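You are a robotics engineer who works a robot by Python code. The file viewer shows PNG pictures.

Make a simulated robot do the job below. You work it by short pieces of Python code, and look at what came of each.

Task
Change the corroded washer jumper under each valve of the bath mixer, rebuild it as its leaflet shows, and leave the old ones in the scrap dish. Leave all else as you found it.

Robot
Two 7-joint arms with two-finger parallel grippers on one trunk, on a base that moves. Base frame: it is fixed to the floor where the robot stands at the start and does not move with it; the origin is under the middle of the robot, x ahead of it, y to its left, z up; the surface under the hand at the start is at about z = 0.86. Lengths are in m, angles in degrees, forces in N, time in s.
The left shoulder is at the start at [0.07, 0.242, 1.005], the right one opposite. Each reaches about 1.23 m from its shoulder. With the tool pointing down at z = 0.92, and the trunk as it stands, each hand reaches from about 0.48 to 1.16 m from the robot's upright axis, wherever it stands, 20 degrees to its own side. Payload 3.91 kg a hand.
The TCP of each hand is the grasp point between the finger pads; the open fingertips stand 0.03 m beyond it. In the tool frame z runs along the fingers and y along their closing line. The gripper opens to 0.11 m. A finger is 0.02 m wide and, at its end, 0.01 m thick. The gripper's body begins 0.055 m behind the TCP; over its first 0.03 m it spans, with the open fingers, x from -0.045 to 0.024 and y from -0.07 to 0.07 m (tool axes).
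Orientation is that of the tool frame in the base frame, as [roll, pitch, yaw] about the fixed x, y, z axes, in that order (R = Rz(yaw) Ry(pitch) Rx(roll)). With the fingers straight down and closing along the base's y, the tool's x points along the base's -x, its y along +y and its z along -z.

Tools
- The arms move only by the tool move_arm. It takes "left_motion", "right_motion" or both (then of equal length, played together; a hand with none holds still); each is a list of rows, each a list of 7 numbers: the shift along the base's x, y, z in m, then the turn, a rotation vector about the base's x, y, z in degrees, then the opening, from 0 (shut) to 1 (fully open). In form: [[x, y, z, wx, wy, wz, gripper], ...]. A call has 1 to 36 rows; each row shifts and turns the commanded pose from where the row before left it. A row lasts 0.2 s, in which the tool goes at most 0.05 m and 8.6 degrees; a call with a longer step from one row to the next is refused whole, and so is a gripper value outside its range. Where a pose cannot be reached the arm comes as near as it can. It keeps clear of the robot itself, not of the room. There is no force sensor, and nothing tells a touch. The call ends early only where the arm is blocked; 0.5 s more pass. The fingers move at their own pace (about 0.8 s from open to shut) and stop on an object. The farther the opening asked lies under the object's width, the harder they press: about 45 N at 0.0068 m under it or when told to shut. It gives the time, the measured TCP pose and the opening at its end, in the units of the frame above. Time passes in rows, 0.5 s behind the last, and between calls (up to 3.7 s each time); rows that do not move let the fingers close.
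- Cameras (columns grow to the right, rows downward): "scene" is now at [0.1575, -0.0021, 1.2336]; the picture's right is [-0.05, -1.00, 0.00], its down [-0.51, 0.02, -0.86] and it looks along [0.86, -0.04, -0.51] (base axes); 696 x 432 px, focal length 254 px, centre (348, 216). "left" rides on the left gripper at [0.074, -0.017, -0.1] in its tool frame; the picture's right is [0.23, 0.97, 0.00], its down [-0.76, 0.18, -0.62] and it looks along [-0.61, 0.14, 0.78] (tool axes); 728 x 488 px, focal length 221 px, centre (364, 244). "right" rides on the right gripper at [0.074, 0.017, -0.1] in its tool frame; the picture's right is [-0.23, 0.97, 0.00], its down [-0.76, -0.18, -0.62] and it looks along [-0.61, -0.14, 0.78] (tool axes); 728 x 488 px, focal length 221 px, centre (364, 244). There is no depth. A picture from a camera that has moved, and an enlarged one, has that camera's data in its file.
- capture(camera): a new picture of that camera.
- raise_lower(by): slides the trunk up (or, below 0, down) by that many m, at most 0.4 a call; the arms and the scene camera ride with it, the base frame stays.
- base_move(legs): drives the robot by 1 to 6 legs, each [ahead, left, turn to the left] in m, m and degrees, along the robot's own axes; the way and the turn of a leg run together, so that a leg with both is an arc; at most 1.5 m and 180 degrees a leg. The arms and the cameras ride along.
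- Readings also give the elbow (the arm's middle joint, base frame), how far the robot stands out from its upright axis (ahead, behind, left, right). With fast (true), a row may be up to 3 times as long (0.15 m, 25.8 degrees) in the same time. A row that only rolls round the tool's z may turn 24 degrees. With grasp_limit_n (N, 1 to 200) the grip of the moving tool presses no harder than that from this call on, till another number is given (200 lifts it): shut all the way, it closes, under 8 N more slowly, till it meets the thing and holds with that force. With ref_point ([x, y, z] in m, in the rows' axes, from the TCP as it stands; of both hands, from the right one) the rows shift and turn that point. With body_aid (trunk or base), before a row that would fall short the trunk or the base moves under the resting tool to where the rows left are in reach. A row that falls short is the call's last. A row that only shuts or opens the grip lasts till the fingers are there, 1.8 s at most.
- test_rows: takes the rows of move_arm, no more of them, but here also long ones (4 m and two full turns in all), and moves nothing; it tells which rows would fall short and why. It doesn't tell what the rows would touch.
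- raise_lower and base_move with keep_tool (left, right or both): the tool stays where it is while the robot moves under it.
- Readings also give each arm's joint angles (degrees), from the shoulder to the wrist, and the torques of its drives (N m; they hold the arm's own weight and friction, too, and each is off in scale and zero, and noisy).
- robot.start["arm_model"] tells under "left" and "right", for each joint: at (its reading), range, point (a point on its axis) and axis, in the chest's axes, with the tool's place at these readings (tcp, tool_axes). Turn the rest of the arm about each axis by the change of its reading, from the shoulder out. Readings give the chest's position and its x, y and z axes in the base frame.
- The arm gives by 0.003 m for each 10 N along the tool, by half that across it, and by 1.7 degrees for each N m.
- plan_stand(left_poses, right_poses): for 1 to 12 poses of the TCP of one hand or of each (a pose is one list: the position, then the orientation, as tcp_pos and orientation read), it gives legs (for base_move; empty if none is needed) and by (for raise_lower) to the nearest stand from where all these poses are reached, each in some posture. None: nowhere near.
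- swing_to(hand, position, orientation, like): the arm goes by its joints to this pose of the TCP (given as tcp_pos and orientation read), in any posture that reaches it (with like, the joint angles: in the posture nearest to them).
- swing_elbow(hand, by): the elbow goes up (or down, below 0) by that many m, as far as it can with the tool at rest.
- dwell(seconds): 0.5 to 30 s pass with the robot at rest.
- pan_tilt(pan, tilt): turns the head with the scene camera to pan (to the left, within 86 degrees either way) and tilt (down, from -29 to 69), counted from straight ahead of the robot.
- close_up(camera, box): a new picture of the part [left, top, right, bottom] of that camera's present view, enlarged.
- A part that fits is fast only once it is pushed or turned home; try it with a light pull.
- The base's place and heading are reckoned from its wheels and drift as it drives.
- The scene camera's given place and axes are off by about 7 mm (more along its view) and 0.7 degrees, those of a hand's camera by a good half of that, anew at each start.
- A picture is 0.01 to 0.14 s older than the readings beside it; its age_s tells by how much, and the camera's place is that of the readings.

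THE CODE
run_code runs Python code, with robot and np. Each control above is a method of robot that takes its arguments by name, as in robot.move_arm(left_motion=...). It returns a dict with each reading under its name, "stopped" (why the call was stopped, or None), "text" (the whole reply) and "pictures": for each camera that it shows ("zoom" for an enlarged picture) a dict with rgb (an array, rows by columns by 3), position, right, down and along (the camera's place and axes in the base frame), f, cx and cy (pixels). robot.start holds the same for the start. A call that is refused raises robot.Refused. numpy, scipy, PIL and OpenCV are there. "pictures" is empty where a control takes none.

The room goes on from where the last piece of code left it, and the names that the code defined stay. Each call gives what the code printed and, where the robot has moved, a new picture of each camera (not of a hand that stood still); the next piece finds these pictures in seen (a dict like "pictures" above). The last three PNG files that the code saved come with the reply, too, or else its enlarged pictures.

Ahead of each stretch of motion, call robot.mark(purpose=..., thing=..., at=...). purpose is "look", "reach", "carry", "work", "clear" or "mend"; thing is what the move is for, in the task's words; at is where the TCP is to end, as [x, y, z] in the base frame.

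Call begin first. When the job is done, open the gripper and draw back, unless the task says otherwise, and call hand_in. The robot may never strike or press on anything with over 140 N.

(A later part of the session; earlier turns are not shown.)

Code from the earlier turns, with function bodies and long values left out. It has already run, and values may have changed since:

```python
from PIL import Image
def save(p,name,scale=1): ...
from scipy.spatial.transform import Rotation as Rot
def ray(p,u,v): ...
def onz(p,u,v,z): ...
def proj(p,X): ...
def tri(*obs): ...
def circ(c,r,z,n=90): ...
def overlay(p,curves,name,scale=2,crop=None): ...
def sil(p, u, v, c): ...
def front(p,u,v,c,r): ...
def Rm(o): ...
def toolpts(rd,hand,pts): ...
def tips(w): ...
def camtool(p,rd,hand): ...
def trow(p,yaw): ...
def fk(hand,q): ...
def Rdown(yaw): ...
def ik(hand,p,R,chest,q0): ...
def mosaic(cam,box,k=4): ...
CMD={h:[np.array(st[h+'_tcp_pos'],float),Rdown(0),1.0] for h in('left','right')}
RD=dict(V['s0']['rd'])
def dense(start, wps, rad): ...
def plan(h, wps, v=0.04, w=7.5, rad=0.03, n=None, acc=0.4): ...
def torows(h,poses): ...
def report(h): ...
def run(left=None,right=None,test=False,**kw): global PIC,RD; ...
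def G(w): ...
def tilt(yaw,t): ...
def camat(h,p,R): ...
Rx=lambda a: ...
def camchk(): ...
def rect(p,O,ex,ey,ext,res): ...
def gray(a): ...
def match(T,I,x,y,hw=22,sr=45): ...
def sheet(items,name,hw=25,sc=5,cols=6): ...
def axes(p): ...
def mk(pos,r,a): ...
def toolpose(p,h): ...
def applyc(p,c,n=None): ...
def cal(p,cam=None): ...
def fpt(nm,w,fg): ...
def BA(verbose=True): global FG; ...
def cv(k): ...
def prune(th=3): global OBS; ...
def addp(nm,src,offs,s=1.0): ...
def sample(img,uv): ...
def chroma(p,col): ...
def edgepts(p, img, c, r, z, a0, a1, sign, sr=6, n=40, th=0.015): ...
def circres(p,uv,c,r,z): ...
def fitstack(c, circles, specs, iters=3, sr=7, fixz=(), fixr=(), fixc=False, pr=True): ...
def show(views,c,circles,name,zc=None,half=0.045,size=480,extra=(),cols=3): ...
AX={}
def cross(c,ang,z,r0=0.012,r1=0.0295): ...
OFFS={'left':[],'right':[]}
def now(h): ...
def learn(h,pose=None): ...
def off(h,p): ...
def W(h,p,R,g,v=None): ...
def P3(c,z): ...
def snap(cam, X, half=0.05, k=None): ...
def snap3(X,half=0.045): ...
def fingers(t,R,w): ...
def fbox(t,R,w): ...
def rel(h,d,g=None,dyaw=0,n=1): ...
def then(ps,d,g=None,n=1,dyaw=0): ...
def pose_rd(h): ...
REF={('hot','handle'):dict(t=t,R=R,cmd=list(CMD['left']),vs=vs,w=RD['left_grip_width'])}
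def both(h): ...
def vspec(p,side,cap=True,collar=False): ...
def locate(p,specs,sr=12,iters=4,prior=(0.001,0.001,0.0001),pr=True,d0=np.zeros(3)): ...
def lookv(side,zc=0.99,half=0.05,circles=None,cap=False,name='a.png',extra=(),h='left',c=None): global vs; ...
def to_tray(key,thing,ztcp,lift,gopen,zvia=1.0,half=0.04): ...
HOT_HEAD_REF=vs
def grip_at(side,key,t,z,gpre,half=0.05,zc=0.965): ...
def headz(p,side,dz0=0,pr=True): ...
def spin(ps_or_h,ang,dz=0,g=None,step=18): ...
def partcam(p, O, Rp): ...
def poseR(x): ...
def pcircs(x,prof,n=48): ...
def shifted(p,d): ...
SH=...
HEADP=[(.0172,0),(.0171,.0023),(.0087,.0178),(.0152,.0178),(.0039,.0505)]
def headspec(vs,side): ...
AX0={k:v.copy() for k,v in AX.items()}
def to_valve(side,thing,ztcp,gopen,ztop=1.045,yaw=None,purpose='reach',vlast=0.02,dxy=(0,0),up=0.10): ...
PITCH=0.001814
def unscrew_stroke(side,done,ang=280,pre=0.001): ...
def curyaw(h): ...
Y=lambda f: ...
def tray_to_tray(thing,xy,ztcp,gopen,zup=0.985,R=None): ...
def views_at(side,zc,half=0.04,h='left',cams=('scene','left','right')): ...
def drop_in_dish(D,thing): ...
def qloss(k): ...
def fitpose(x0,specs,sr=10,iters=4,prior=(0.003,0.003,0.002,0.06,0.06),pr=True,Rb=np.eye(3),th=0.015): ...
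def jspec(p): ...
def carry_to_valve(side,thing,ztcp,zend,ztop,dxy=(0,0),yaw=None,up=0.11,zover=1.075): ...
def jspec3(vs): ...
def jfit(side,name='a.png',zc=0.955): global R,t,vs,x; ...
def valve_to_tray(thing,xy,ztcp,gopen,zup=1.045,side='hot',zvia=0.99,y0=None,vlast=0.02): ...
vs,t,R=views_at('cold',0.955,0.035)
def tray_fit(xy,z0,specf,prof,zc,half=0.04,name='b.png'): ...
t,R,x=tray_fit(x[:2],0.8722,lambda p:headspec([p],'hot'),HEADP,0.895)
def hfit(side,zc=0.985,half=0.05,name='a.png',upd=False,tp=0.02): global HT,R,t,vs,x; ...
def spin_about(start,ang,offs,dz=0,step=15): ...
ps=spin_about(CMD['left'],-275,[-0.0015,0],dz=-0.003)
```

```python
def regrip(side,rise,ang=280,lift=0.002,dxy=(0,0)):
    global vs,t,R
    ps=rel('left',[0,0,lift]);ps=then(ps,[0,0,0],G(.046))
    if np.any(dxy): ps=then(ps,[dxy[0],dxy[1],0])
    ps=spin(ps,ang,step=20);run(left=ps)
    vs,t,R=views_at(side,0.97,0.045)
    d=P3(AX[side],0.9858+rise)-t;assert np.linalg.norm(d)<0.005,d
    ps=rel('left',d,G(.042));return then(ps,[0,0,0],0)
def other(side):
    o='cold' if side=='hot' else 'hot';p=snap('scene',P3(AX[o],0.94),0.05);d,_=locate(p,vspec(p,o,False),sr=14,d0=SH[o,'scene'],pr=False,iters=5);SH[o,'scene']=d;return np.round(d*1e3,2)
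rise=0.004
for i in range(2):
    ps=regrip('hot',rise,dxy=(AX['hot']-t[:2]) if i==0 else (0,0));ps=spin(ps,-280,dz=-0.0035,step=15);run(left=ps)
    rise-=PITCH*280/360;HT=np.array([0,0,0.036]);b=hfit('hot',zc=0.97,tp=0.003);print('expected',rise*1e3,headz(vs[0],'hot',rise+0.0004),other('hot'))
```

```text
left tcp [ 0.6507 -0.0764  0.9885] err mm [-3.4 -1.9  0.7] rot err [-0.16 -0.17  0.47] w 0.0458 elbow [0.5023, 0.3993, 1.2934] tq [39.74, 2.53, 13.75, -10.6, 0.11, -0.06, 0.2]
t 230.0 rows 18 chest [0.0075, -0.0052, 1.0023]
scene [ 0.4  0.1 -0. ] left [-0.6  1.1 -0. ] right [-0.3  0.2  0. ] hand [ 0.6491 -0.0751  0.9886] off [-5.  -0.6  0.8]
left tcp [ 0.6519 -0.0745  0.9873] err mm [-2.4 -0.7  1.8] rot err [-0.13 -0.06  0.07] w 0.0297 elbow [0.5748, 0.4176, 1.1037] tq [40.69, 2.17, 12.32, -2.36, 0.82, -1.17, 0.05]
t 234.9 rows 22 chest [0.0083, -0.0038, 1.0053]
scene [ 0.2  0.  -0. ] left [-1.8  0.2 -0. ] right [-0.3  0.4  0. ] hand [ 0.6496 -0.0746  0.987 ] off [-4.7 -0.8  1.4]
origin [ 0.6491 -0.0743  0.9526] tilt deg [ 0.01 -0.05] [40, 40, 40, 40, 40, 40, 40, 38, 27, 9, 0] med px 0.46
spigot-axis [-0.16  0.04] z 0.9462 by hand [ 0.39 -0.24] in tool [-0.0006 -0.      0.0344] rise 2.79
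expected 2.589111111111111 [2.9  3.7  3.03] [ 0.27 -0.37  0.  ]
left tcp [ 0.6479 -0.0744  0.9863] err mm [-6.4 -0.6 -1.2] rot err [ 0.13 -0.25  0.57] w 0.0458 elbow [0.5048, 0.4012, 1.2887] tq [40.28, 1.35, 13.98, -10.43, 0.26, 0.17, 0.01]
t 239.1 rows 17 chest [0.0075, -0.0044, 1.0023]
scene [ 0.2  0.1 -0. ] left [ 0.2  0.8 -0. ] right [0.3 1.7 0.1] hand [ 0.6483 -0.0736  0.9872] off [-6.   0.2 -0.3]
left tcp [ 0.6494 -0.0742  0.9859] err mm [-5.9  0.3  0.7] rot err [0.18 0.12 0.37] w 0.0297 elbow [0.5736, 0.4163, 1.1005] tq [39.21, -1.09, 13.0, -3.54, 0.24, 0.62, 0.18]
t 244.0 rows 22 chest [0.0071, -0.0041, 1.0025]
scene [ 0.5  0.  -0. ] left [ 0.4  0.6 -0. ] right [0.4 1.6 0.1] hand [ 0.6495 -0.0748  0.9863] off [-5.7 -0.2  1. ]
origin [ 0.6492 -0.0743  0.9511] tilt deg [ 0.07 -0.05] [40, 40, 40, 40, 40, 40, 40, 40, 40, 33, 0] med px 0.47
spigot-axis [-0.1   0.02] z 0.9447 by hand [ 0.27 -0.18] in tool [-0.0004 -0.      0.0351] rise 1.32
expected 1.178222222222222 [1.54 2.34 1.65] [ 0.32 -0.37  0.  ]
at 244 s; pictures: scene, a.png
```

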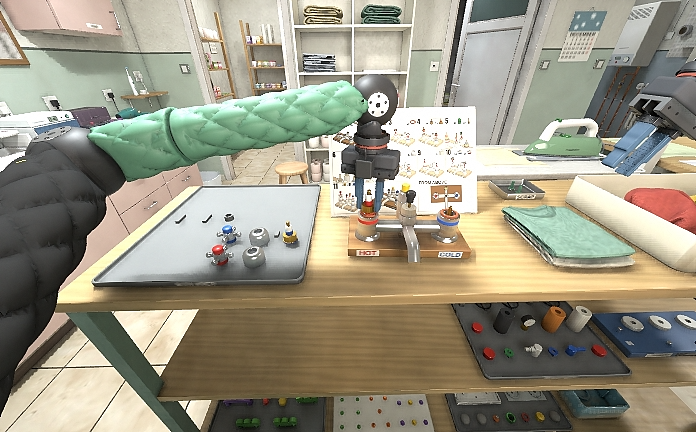

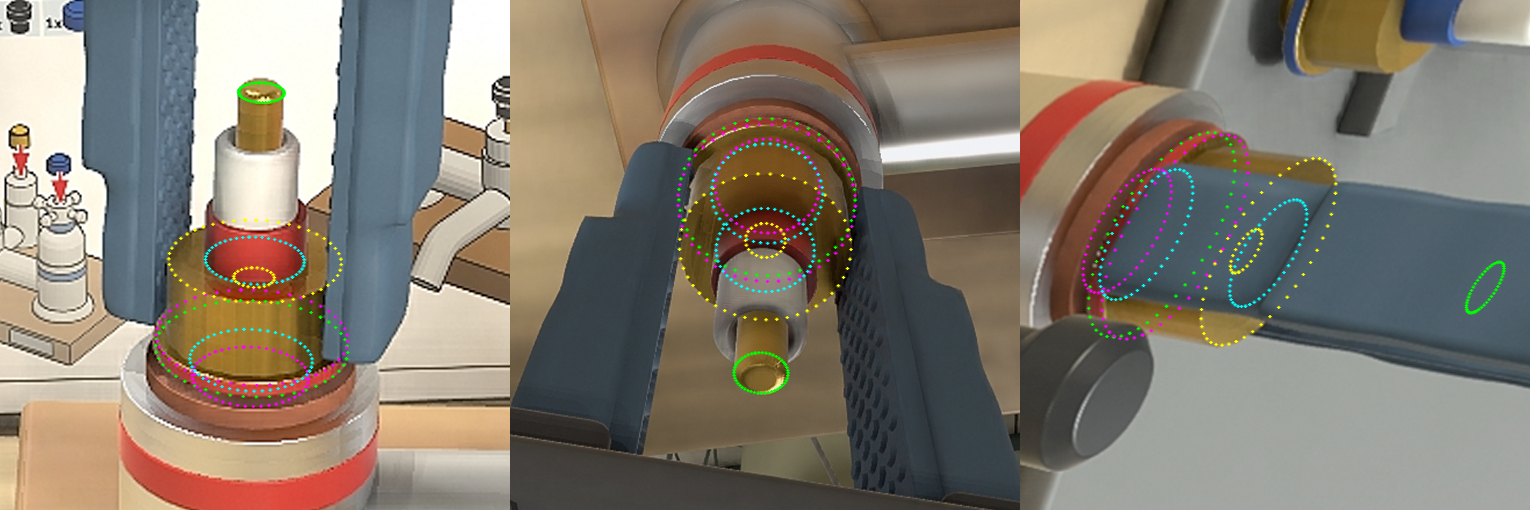

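```python
def status(side):
    p=snap('scene',P3(AX[side],0.97),0.04);q=snap('scene',P3(AX[side],0.94),0.05);d,_=locate(q,vspec(q,side,False),sr=14,d0=SH[side,'scene'],pr=False,iters=5);SH[side,'scene']=d
    t,R=now('left');er=np.degrees(Rot.from_matrix(R@CMD['left'][1].T).as_rotvec())
    print('yaw',round(curyaw('left'),1),'height',headz(shifted(p,d),side,0.0006),'yaw err',round(er[2],2),'tq7',RD['left_joint torques'][6],'own',np.round(d*1e3,2),'other',other(side),'w',RD['left_grip_width'])
ps=regrip('hot',rise);ps=spin(ps,-228,dz=-0.0028,step=15);run(left=ps);status('hot')
print('ref',headz(HOT_HEAD_REF[0],'hot') if 0 else '[0.34 1.13 0.36]')
```

```text
left tcp [ 0.6523 -0.0767  0.9856] err mm [-3.  -2.2 -1.6] rot err [0.26 0.23 0.17] w 0.0457 elbow [0.5082, 0.3975, 1.2831] tq [41.1, 2.42, 14.08, -9.21, 0.32, 0.0, 0.06]
t 247.9 rows 17 chest [0.0079, -0.0046, 1.0037]
scene [ 0.4 -0.1 -0. ] left [-0.2  1.7 -0. ] right [0.4 1.7 0.1] hand [ 0.6514 -0.0747  0.9856] off [-3.9 -0.1 -1.6]
left tcp [ 0.6497 -0.0739  0.9852] err mm [-3.5  0.3 -0.6] rot err [-0.08  0.17  0.57] w 0.0302 elbow [0.5662, 0.4204, 1.1232] tq [39.98, -0.47, 13.46, -0.94, 1.47, -0.73, 0.03]
t 252.3 rows 19 chest [0.0087, -0.0039, 1.0039]
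yaw -153.1 height [0.31 1.12 0.45] yaw err 0.54 tq7 0.03 own [ 0.55  0.01 -0.02] other [ 0.39 -0.41  0.  ] w 0.0302
ref [0.34 1.13 0.36]
at 252 s; pictures: scene, left, 1008_zoom.png, 1009_zoom.png, 1011_zoom.png
```

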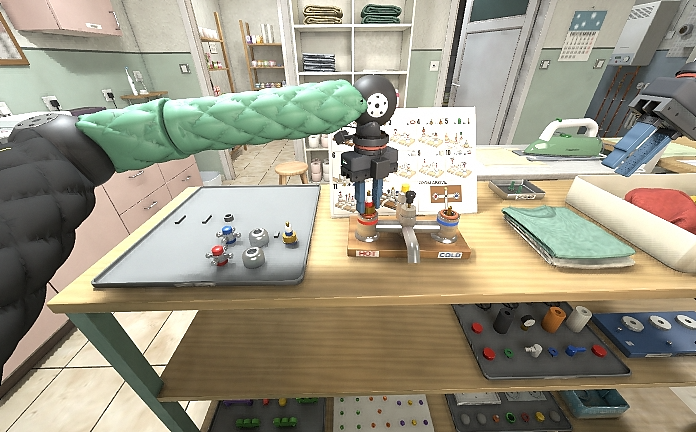

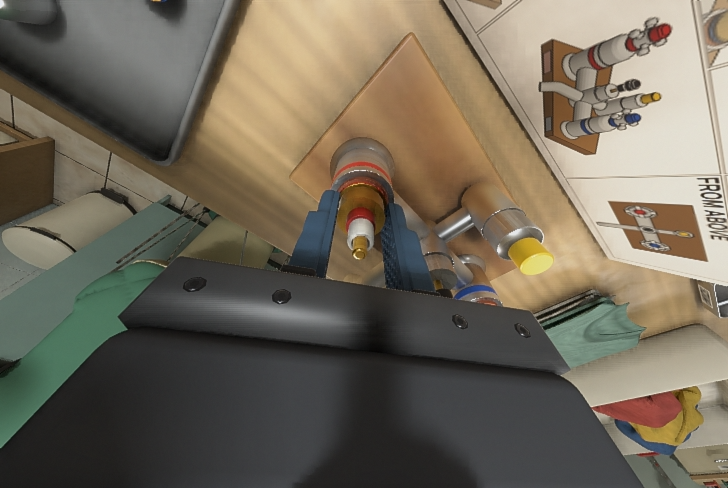

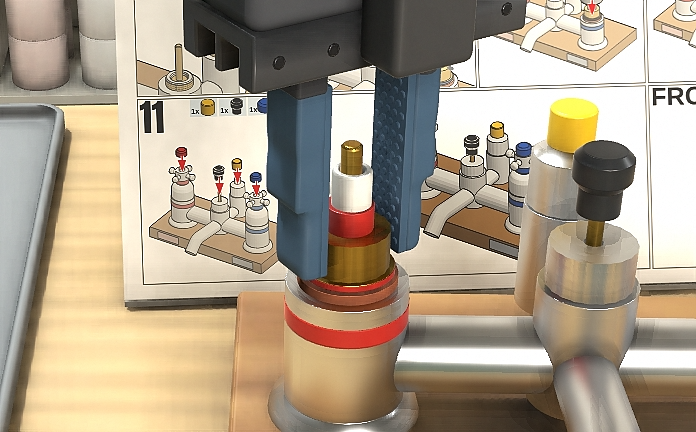

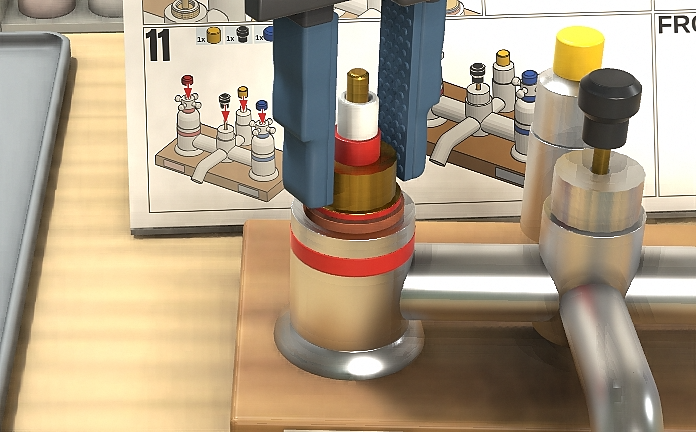

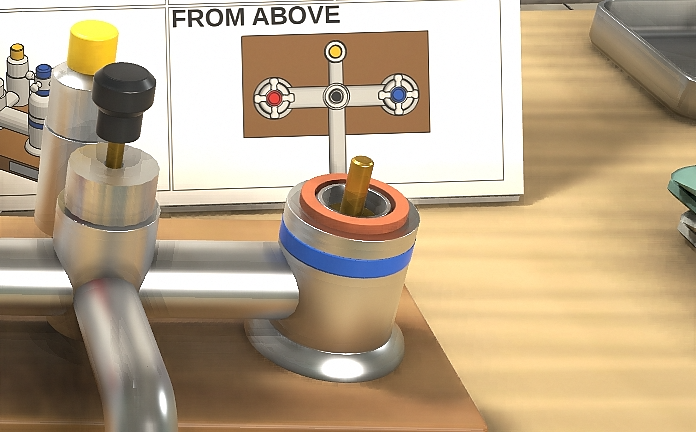

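```python
for i in range(2):
    run(left=rel('left',[0,0,0],dyaw=-10,n=2));status('hot')
save(snap('left',P3(AX['hot'],0.97),0.04),'a.png')
```

```text
left tcp [ 0.6496 -0.074   0.9851] err mm [-3.6  0.2 -0.7] rot err [-0.02  0.09  0.57] w 0.0302 elbow [0.5672, 0.4226, 1.118] tq [41.56, 1.46, 14.68, -2.83, 0.87, -1.12, 0.01]
t 253.0 rows 2 chest [0.0085, -0.0042, 1.0036]
yaw -163.1 height [0.21 1.11 0.43] yaw err 0.57 tq7 0.01 own [ 0.53 -0.06 -0.02] other [ 0.39 -0.4   0.  ] w 0.0302
left tcp [ 0.6496 -0.0739  0.985 ] err mm [-3.6  0.3 -0.8] rot err [-0.08 -0.12  0.87] w 0.0302 elbow [0.5696, 0.4234, 1.1169] tq [40.71, 1.54, 12.86, -2.62, 0.96, -0.96, -0.24]
t 253.8 rows 2 chest [0.0076, -0.0045, 1.0051]
yaw -173.1 height [0.13 1.07 0.38] yaw err 0.76 tq7 -0.24 own [ 0.58 -0.06 -0.02] other [ 0.39 -0.45  0.  ] w 0.0302
at 254 s; pictures: scene, left, a.png
```

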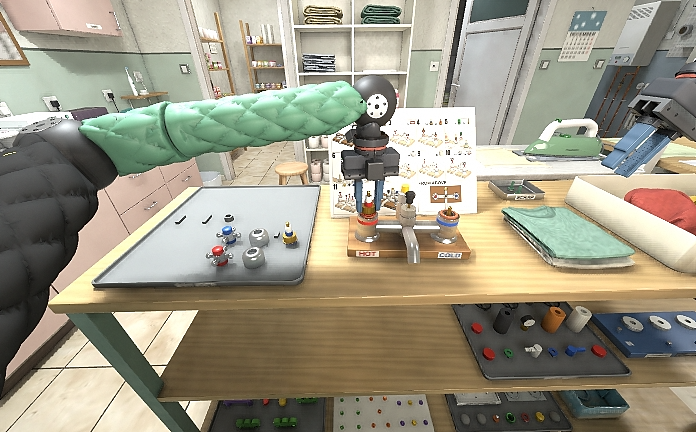

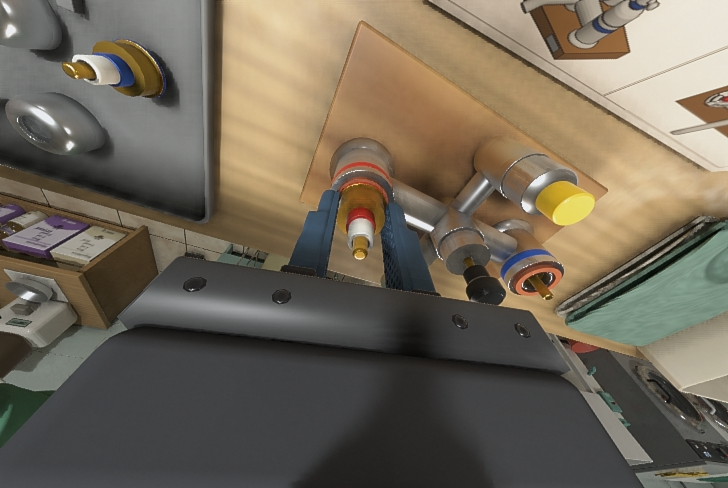

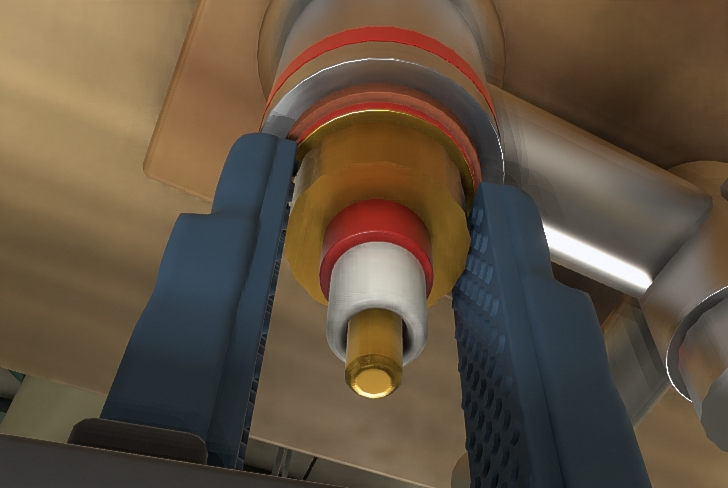

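```python
run(left=rel('left',[0,0,0],dyaw=-6,n=2));status('hot')
save(snap('left',P3(AX['hot'],0.97),0.04),'a.png')
```

```text
left tcp [ 0.6494 -0.0739  0.9848] err mm [-3.8  0.3 -1. ] rot err [-0.3   0.28  0.77] w 0.0299 elbow [0.5707, 0.421, 1.1103] tq [40.72, 1.95, 13.97, -3.26, 0.61, -0.97, -0.07]
t 254.4 rows 2 chest [0.0077, -0.0046, 1.005]
yaw -179.1 height [0.22 0.6  0.34] yaw err 0.66 tq7 -0.07 own [ 0.54 -0.05 -0.02] other [ 0.38 -0.46 -0.  ] w 0.0299
at 254 s; pictures: scene, left, a.png
```

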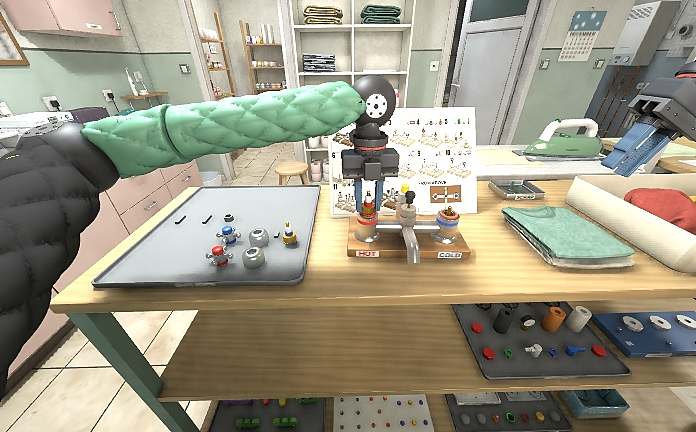

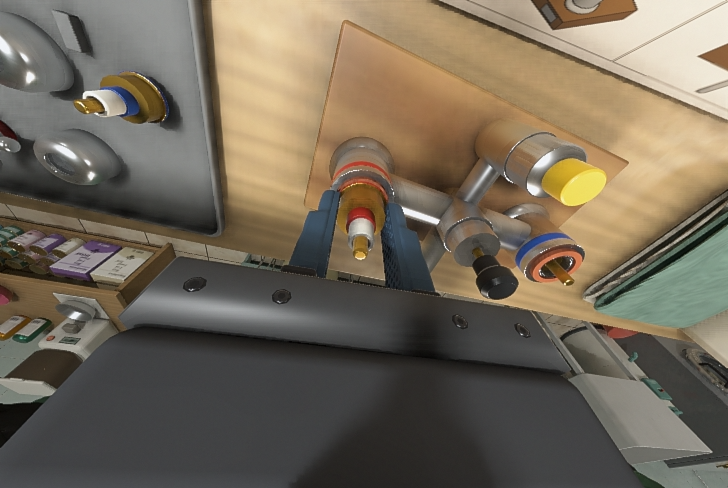

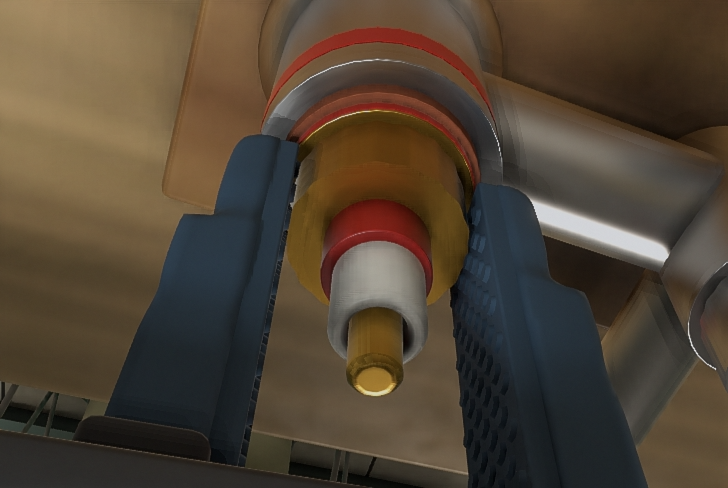

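```python
def facet(p,c,z=0.9676,pr=True):
    g=chroma(p,'lum');d=p['position'][:2]-c;b=np.arctan2(d[1],d[0])
    th=b+np.radians(np.linspace(-150,150,601));rs=np.linspace(0.0138,0.0168,61)
    X=np.stack([c[0]+rs[None]*np.cos(th[:,None]),c[1]+rs[None]*np.sin(th[:,None]),np.full((len(th),len(rs)),z)],-1)
    im=sample(p['rgb'],proj(p,X));return np.degrees(th),im
def unwrap_img(ps,c,name):
    rows=[]
    for p in ps:
        th=np.radians(np.linspace(-100,260,1441));rs=np.linspace(0.0135,0.017,140)
        X=np.stack([c[0]+rs[:,None]*np.cos(th[None]),c[1]+rs[:,None]*np.sin(th[None]),np.full((len(rs),len(th)),0.9676)],-1)
        im=sample(p['rgb'],proj(p,X)).astype(float);im=np.clip(im/np.percentile(im,90)*220,0,255).astype(np.uint8)
        for a in range(0,1441,90): im[:12,a]=(0,255,0)
        rows.append(im)
    Image.fromarray(np.vstack(rows)).save(name)
vs,t,R=views_at('hot',0.97,0.035);F1=vs[1]
run(left=rel('left',[0,0,0],dyaw=-8,n=2));status('hot')
vs,t,R=views_at('hot',0.97,0.035);F2=vs[1]
unwrap_img([F1,F2],AX['hot'],'a.png')
unwrap_img([REF['hot','head']['vs'][1]],AX0['hot'],'b.png')
```

```text
scene [ 0.6 -0.1 -0. ] left [-0.3  0.8 -0. ] right [2.9 2.3 0.1] hand [ 0.6486 -0.0744  0.9855] off [-4.6 -0.2 -0.3]
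left tcp [ 0.6482 -0.074   0.9851] err mm [-5.   0.2 -0.7] rot err [-0.1  -0.1   1.27] w 0.0296 elbow [0.5681, 0.4202, 1.104] tq [41.04, 0.45, 13.12, -2.07, 0.8, -0.23, -0.5]
t 255.2 rows 2 chest [0.0075, -0.0041, 1.005]
yaw 172.9 height [0.19 1.05 0.35] yaw err 1.25 tq7 -0.5 own [ 0.65 -0.07 -0.02] other [ 0.49 -0.51 -0.  ] w 0.0296
scene [ 0.7 -0.1 -0. ] left [-0.9  0.3 -0. ] right [2.9 2.4 0.1] hand [ 0.6472 -0.0742  0.9856] off [-6.  -0.  -0.2]
at 255 s; pictures: scene, left, a.png, b.png
```

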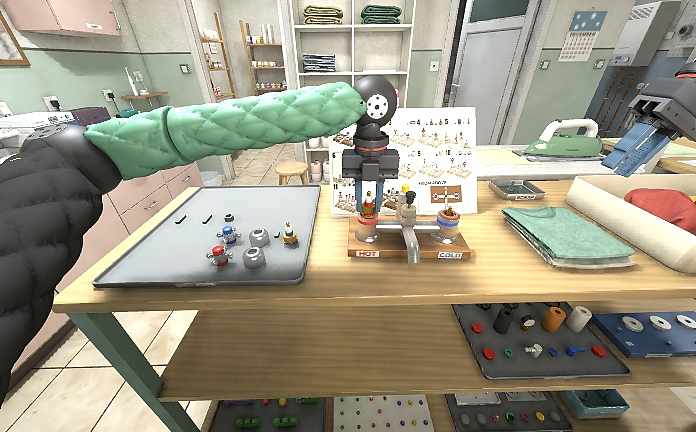

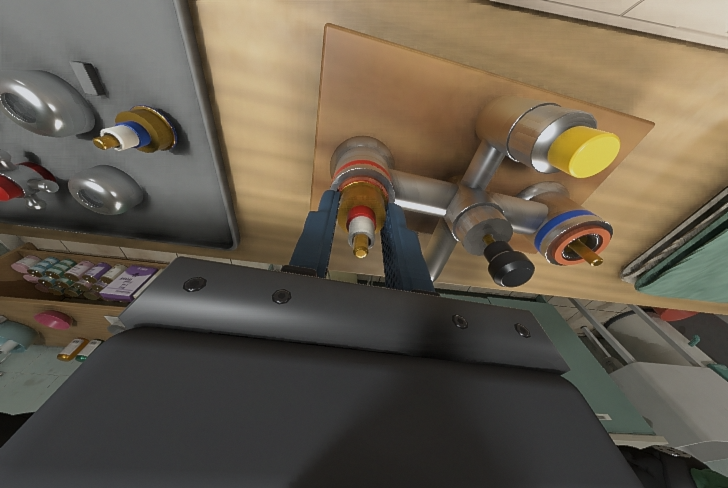

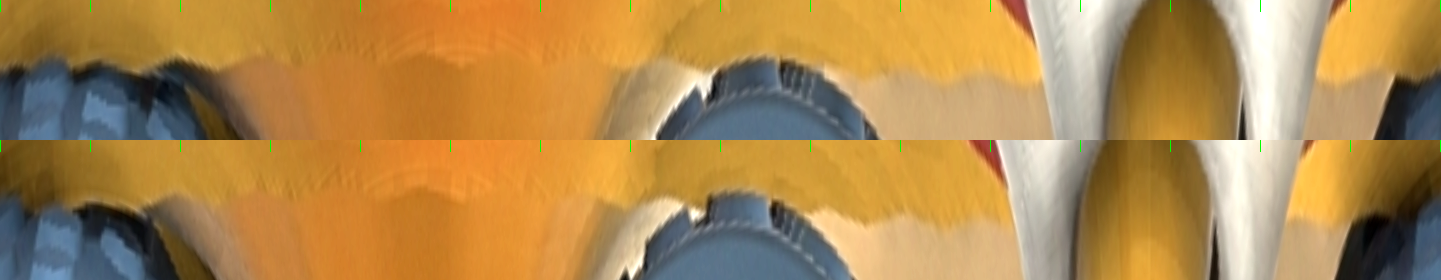

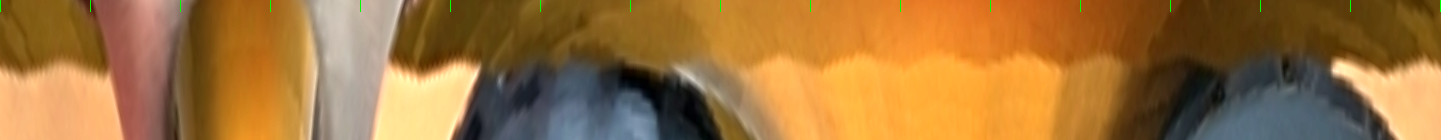

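```python
run(left=rel('left',[0,0,0],dyaw=-5,n=2));status('hot')
vs,t,R=views_at('hot',0.97,0.035);F3=vs[1]
unwrap_img([F1,F2,F3],AX['hot'],'a.png')
```

```text
left tcp [ 0.6483 -0.0739  0.9851] err mm [-4.9  0.3 -0.7] rot err [-0.15  0.22  0.97] w 0.03 elbow [0.5736, 0.4218, 1.1023] tq [42.28, 0.85, 14.26, -3.98, 0.25, 0.06, -0.22]
t 256.0 rows 2 chest [0.0075, -0.0041, 1.005]
yaw 167.9 height [0.23 1.07 0.35] yaw err 0.99 tq7 -0.22 own [ 0.53 -0.07 -0.03] other [ 0.36 -0.44 -0.  ] w 0.03
scene [ 0.5 -0.1 -0. ] left [-0.7  0.5 -0. ] right [2.9 2.2 0.1] hand [ 0.6474 -0.0741  0.9858] off [-5.8  0.1  0. ]
at 256 s; pictures: scene, left, a.png
```

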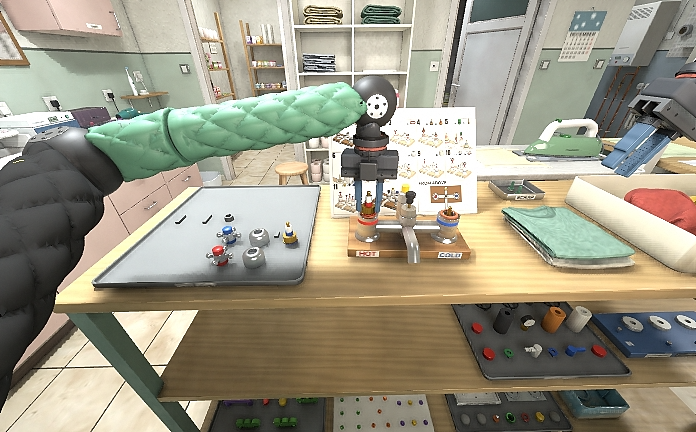

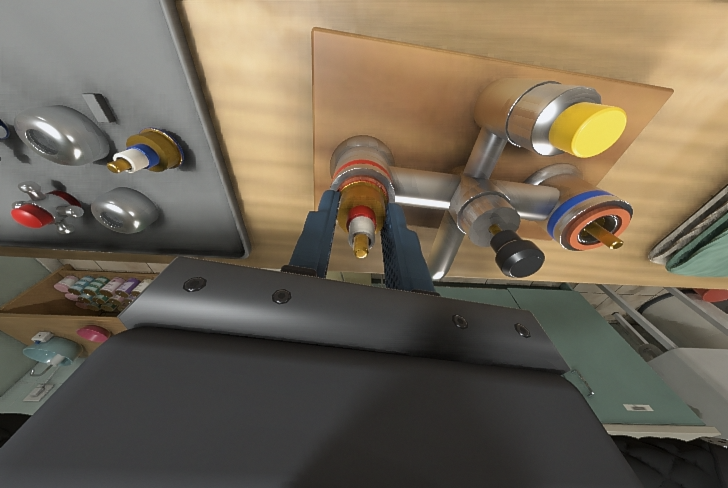

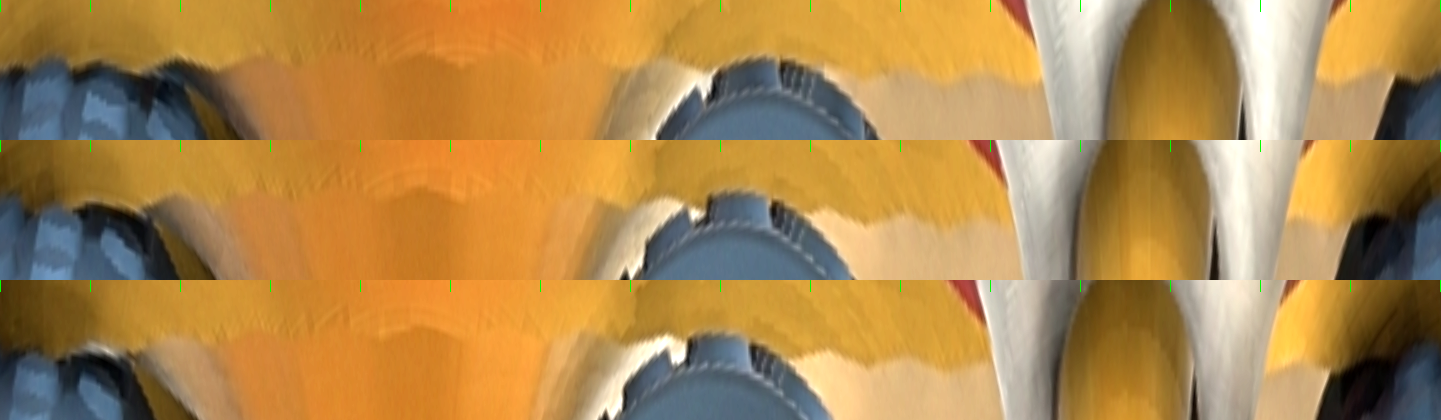

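```python
robot.mark(purpose='clear',thing='hot valve headwork',at=P3(AX['hot'],0.987).tolist())
ps=rel('left',[0.001,0,0.002]);ps=then(ps,[0,0,0],G(.05));run(left=ps);status('hot')
CH=np.array([0.6588,0.1105])
valve_to_tray('cold valve headwork',CH,0.909,G(.05),zup=1.045,y0=curyaw('left')-360)
t,R,x=tray_fit(CH,0.8722,lambda p:headspec([p],'cold'),HEADP,0.895)
```

```text
left tcp [ 0.6503 -0.0742  0.9853] err mm [-3.9 -0.  -2.5] rot err [-0.13  0.32  0.07] w 0.0499 elbow [0.5729, 0.4175, 1.1037] tq [44.46, 0.11, 16.08, -4.72, 0.21, -0.24, 0.1]
t 256.6 rows 2 chest [0.0079, -0.0042, 1.0049]
yaw 167.9 height [0.12 1.03 0.35] yaw err 0.01 tq7 0.1 own [ 0.51 -0.   -0.03] other [ 0.38 -0.42 -0.01] w 0.0499
left tcp [0.6579 0.1127 0.9084] err mm [-3.4 -0.2 -1.4] rot err [ 0.37 -0.1   0.04] w 0.0499 elbow [0.4753, 0.5842, 1.1267] tq [38.95, -3.34, 14.82, -4.06, 0.26, 0.04, 0.12]
t 262.5 rows 27 chest [0.0071, -0.003, 1.004]
left at [0.6579 0.1131 0.9081] off mm [-3.4   0.16 -1.76] deg [ 0.27 -0.04  0.04]
origin [0.6587 0.1105 0.8723] tilt deg [0.03 0.03] [40, 40, 40, 40] med px 0.41
[0.6579 0.1131 0.9081] in tool [-0.0025 -0.001   0.0358]
at 262 s; pictures: scene, left, b.png
```

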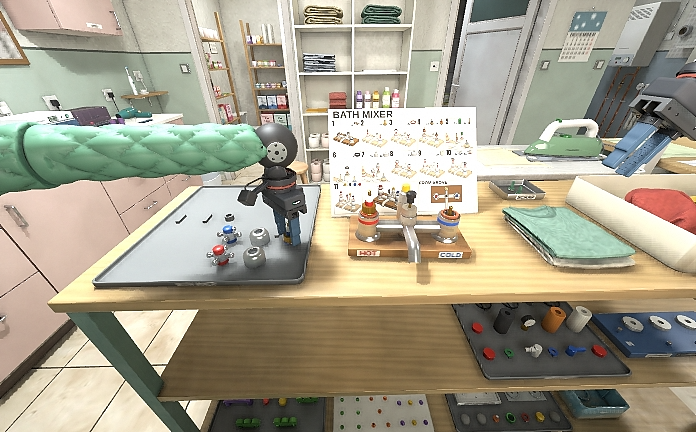

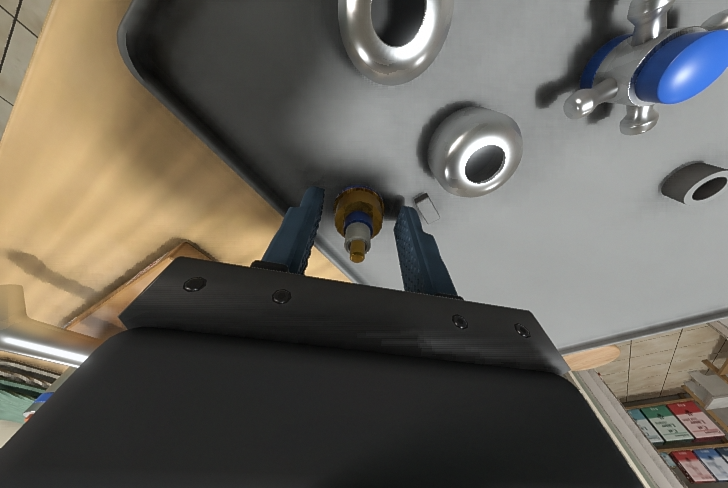

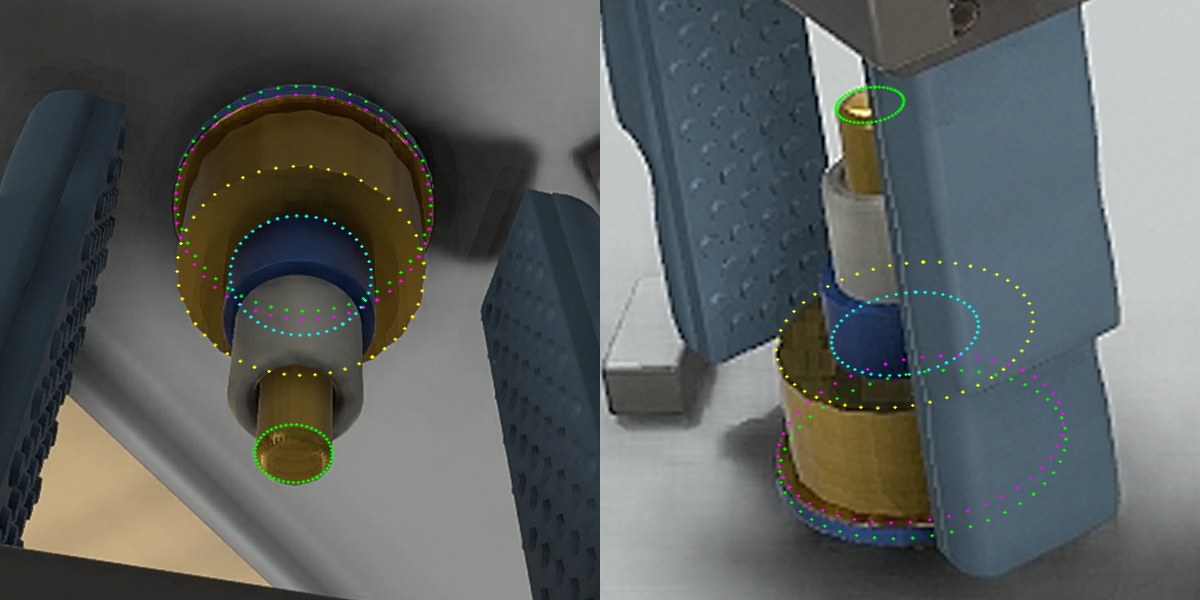

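```python
ps=rel('left',P3(x,0.9078)-t,G(.042));ps=then(ps,[0,0,0],0);run(left=ps)
t,R,x=tray_fit(x[:2],0.8722,lambda p:headspec([p],'cold'),HEADP,0.895)
HT=R.T@(x[:3]-t);OFFS['left']=OFFS['left'][:-1]
o=Rdown(70)@[HT[0],HT[1],0]
carry_to_valve('cold','cold valve headwork',1.0155,0.9855,1.045,yaw=70,up=0.12,dxy=-o[:2],zover=1.08)
SH['cold','right']=SH['hot','right'].copy()
b=hfit('cold',upd=True)
```

```text
left tcp [0.659  0.1115 0.9087] err mm [-3.1  1.2 -0.9] rot err [-0.12  0.01  0.04] w 0.03 elbow [0.4754, 0.5841, 1.1238] tq [39.55, -3.28, 14.97, -4.95, 0.24, -0.19, 0.06]
t 263.6 rows 2 chest [0.0069, -0.0031, 1.004]
left at [0.6583 0.1117 0.9089] off mm [-3.83  1.41 -0.62] deg [-0.14 -0.02 -0.03]
origin [0.659  0.1107 0.8723] tilt deg [0.03 0.04] [40, 40, 40, 40] med px 0.81
[0.6583 0.1117 0.9089] in tool [-0.0011  0.0001  0.0367]
left tcp [ 0.6328 -0.2565  1.0117] err mm [-3.7 -1.9 -3.2] rot err [ 0.36 -0.04 -0.07] w 0.03 elbow [0.5122, 0.2244, 1.3165] tq [41.51, 11.77, 12.8, -11.13, 0.04, -0.14, 0.2]
t 269.0 rows 25 chest [0.007, -0.0057, 1.0059]
scene [ 0.4 -0.3 -0. ] left [ 0.2  1.3 -0. ] right [2.5 1.7 0.1] hand [ 0.6325 -0.2545  1.0123] off [-4.   0.1 -2.6]
origin [ 0.6325 -0.2537  0.9763] tilt deg [-0.26  0.55] [40, 38, 5, 0, 40, 40, 40, 40, 40, 40, 40] med px 0.58
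spigot-axis [-0.52 -0.17] z 0.9699 by hand [-0.3   0.28] in tool [-0.0006  0.0001  0.036 ] rise 26.5
at 269 s; pictures: scene, left, b.png, a.png
```

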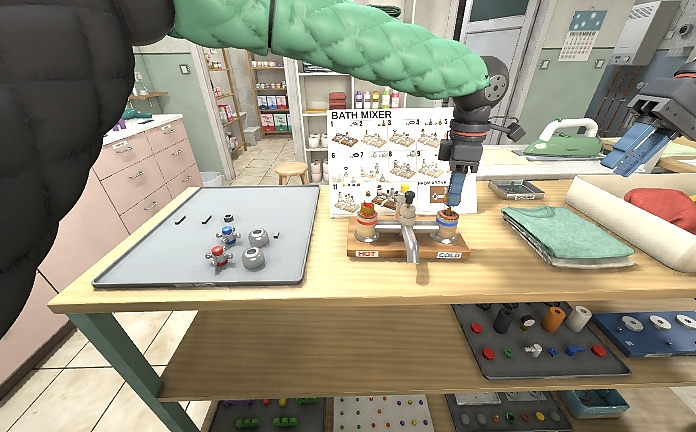

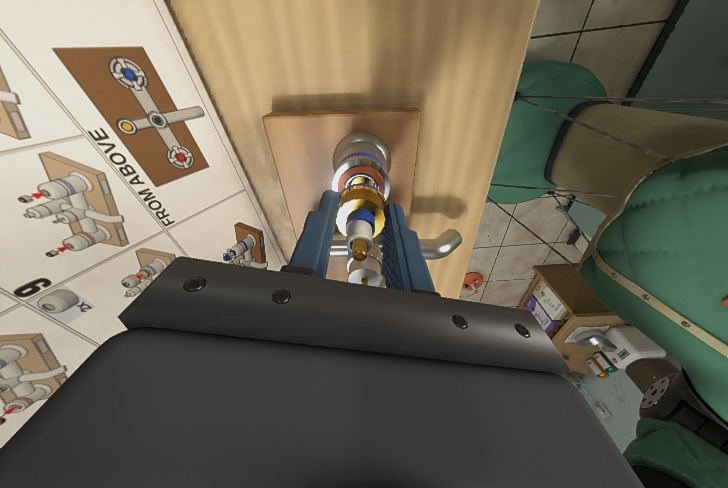

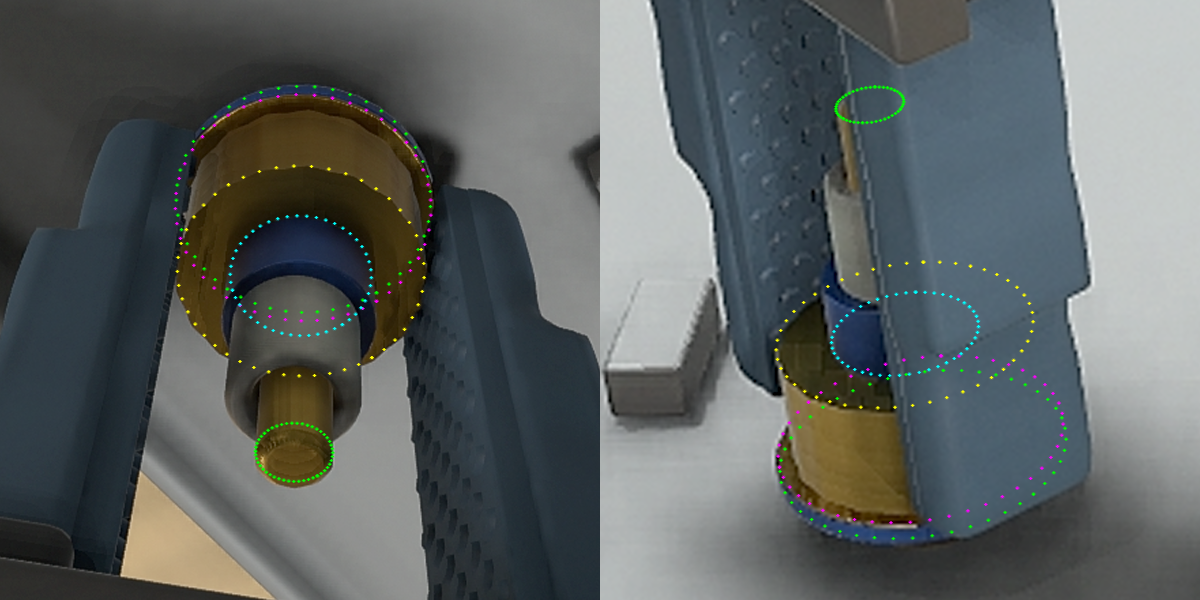

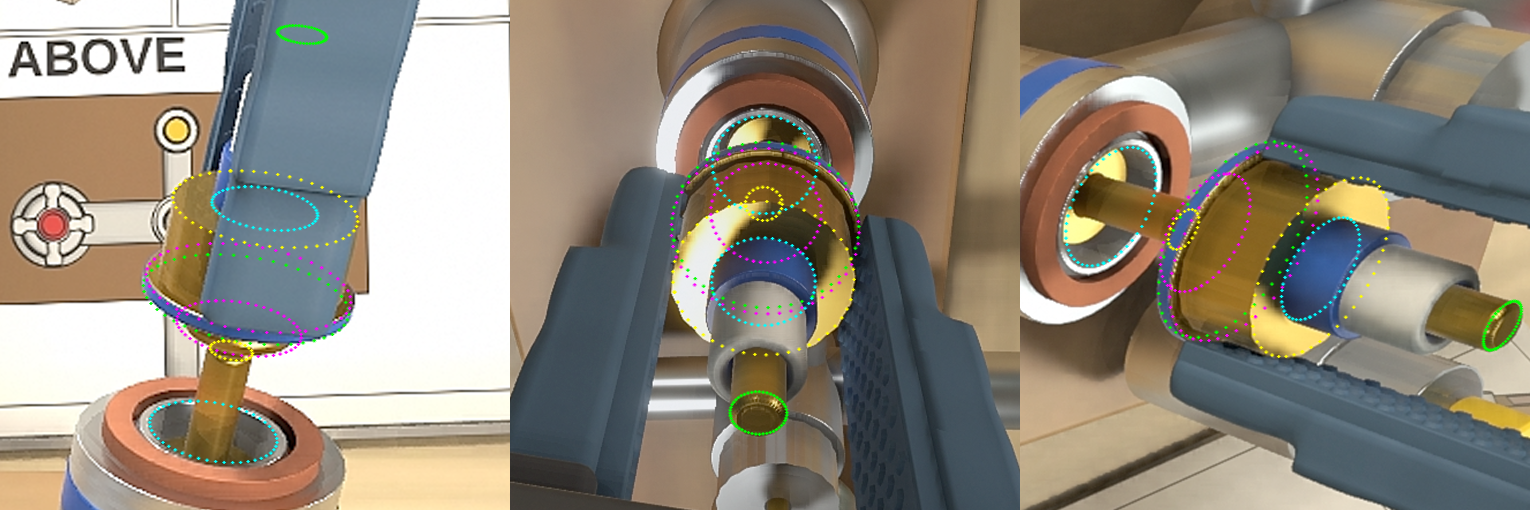

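```python
ps=rel('left',[0.0003,0.0001,-0.003]);ps=then(ps,[0,0,-0.006],n=2);ps=then(ps,[0,0,-0.009],n=2);run(left=ps)
b=hfit('cold',zc=0.97)
```

```text
left tcp [ 0.6346 -0.2543  0.9911] err mm [-2.2  0.2 -5.8] rot err [ 0.3   0.09 -0.17] w 0.03 elbow [0.5171, 0.226, 1.3105] tq [41.39, 12.26, 13.28, -11.59, 0.22, -0.1, 0.07]
t 270.2 rows 5 chest [0.0071, -0.0057, 1.0058]
scene [ 0.2 -0.4 -0. ] left [-0.7  0.9 -0. ] right [2.3 1.7 0.1] hand [ 0.6331 -0.2537  0.992 ] off [-3.7  0.8 -4.9]
origin [ 0.6332 -0.2534  0.9576] tilt deg [0.33 0.18] [40, 34, 4, 0, 40, 40, 40, 40, 40, 40, 40] med px 0.47
spigot-axis [0.17 0.17] z 0.9512 by hand [0.25 0.6 ] in tool [-0.0002  0.      0.0344] rise 7.8
at 270 s; pictures: scene, left, a.png
```

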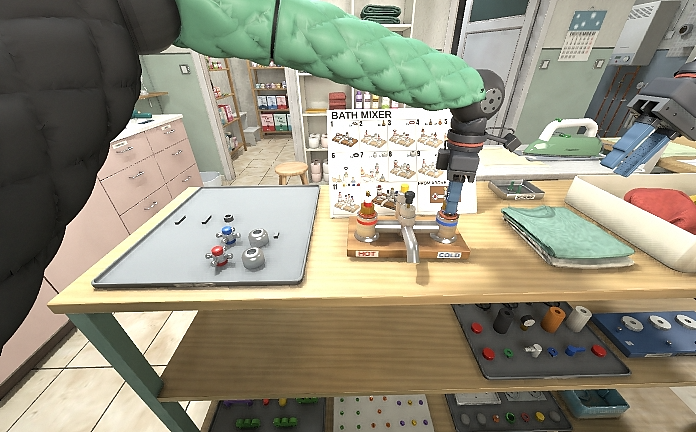

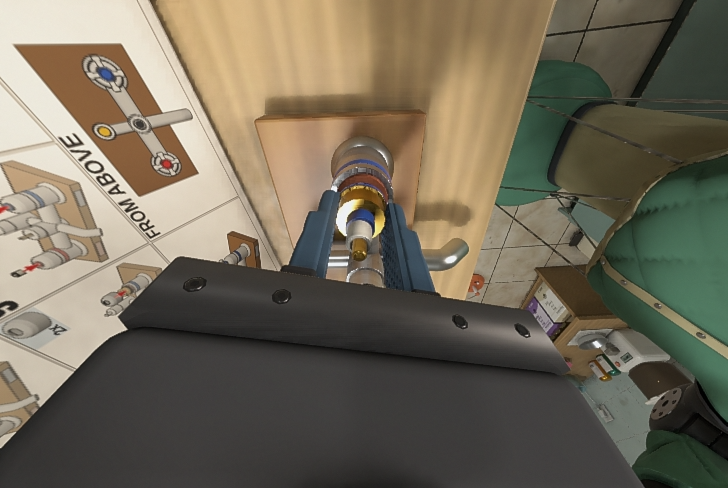

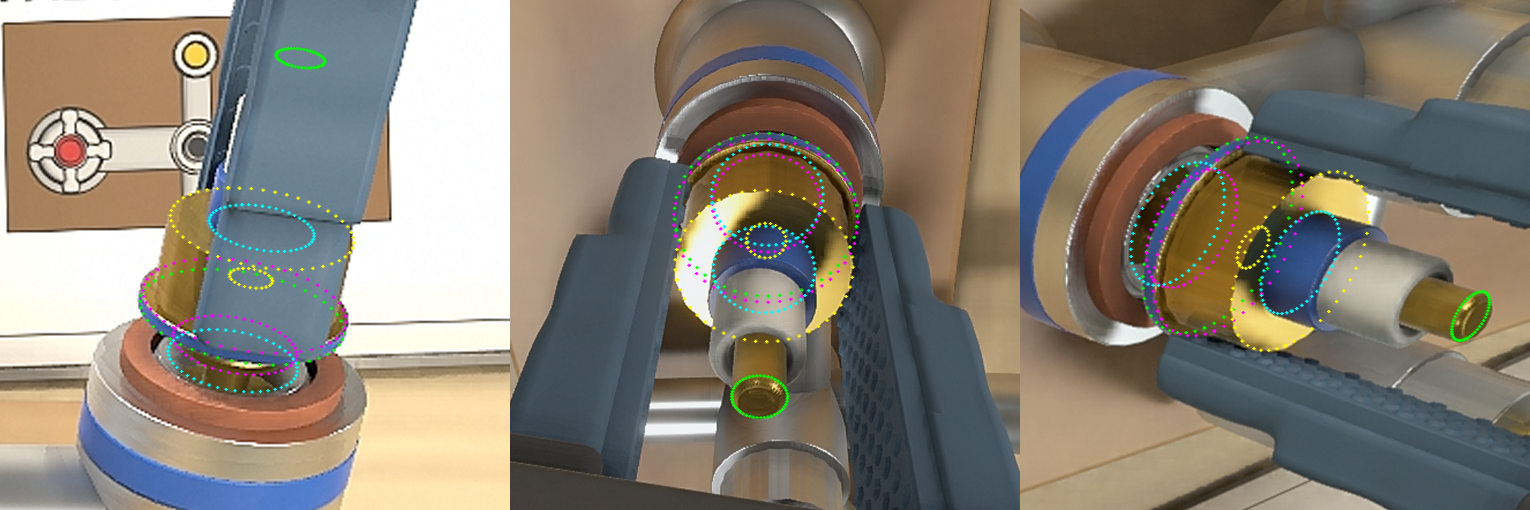

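```python
robot.mark(purpose='work',thing='cold valve headwork',at=P3(AX['cold'],0.9858).tolist())
run(left=rel('left',[-0.0001,-0.0001,-0.0044],n=3))
b=hfit('cold',zc=0.97,name='b.png');assert abs(x[2]-0.9498-0.0055)<0.0007
ps=spin_about(CMD['left'],-275,[-0.0006,0],dz=-0.003);run(left=ps)
b=hfit('cold',zc=0.97);print(headz(vs[0],'cold',0.0045),'ref [0.28 1.56 -0.12]')
```

```text
left tcp [ 0.6322 -0.2558  0.9896] err mm [-4.5 -1.2 -2.9] rot err [ 0.17  0.03 -0.17] w 0.03 elbow [0.5171, 0.226, 1.3105] tq [39.61, 9.47, 11.67, -12.46, 0.35, -0.12, 0.11]
t 271.1 rows 3 chest [0.0068, -0.0057, 1.0059]
scene [ 0.2 -0.3 -0. ] left [ 0.5  1.1 -0. ] right [2.4 1.5 0.1] hand [ 0.6327 -0.2538  0.99  ] off [-4.   0.8 -2.4]
origin [ 0.6328 -0.2536  0.9553] tilt deg [ 0.17 -0.01] [40, 35, 4, 0, 40, 40, 40, 40, 40, 40, 40] med px 0.43
spigot-axis [-0.15  0.  ] z 0.9489 by hand [-0.14  0.49] in tool [-0.0002 -0.      0.0347] rise 5.5
left tcp [ 0.6341 -0.2535  0.9898] err mm [-3.3  0.8  0.3] rot err [-0.19 -0.19  0.33] w 0.03 elbow [0.6038, 0.2463, 1.1123] tq [41.43, 1.63, 13.81, -0.64, 1.36, -0.52, 0.19]
t 275.5 rows 20 chest [0.0079, -0.0047, 1.0047]
scene [ 0.1 -0.4 -0. ] left [-0.6  0.3 -0. ] right [2.3 1.5 0.1] hand [ 0.6337 -0.2539  0.9907] off [-3.7  0.4  1.3]
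origin [ 0.6332 -0.2538  0.9542] tilt deg [-0.44 -1.35] [40, 40, 40, 38, 40, 40, 40, 38, 29, 8, 0] med px 0.52
spigot-axis [ 0.32 -0.3 ] z 0.9478 by hand [ 0.22 -0.25] in tool [-0.0007  0.0001  0.0365] rise 4.41
[4.33 5.58 4.02] ref [0.28 1.56 -0.12]
at 275 s; pictures: scene, left, b.png, a.png
```

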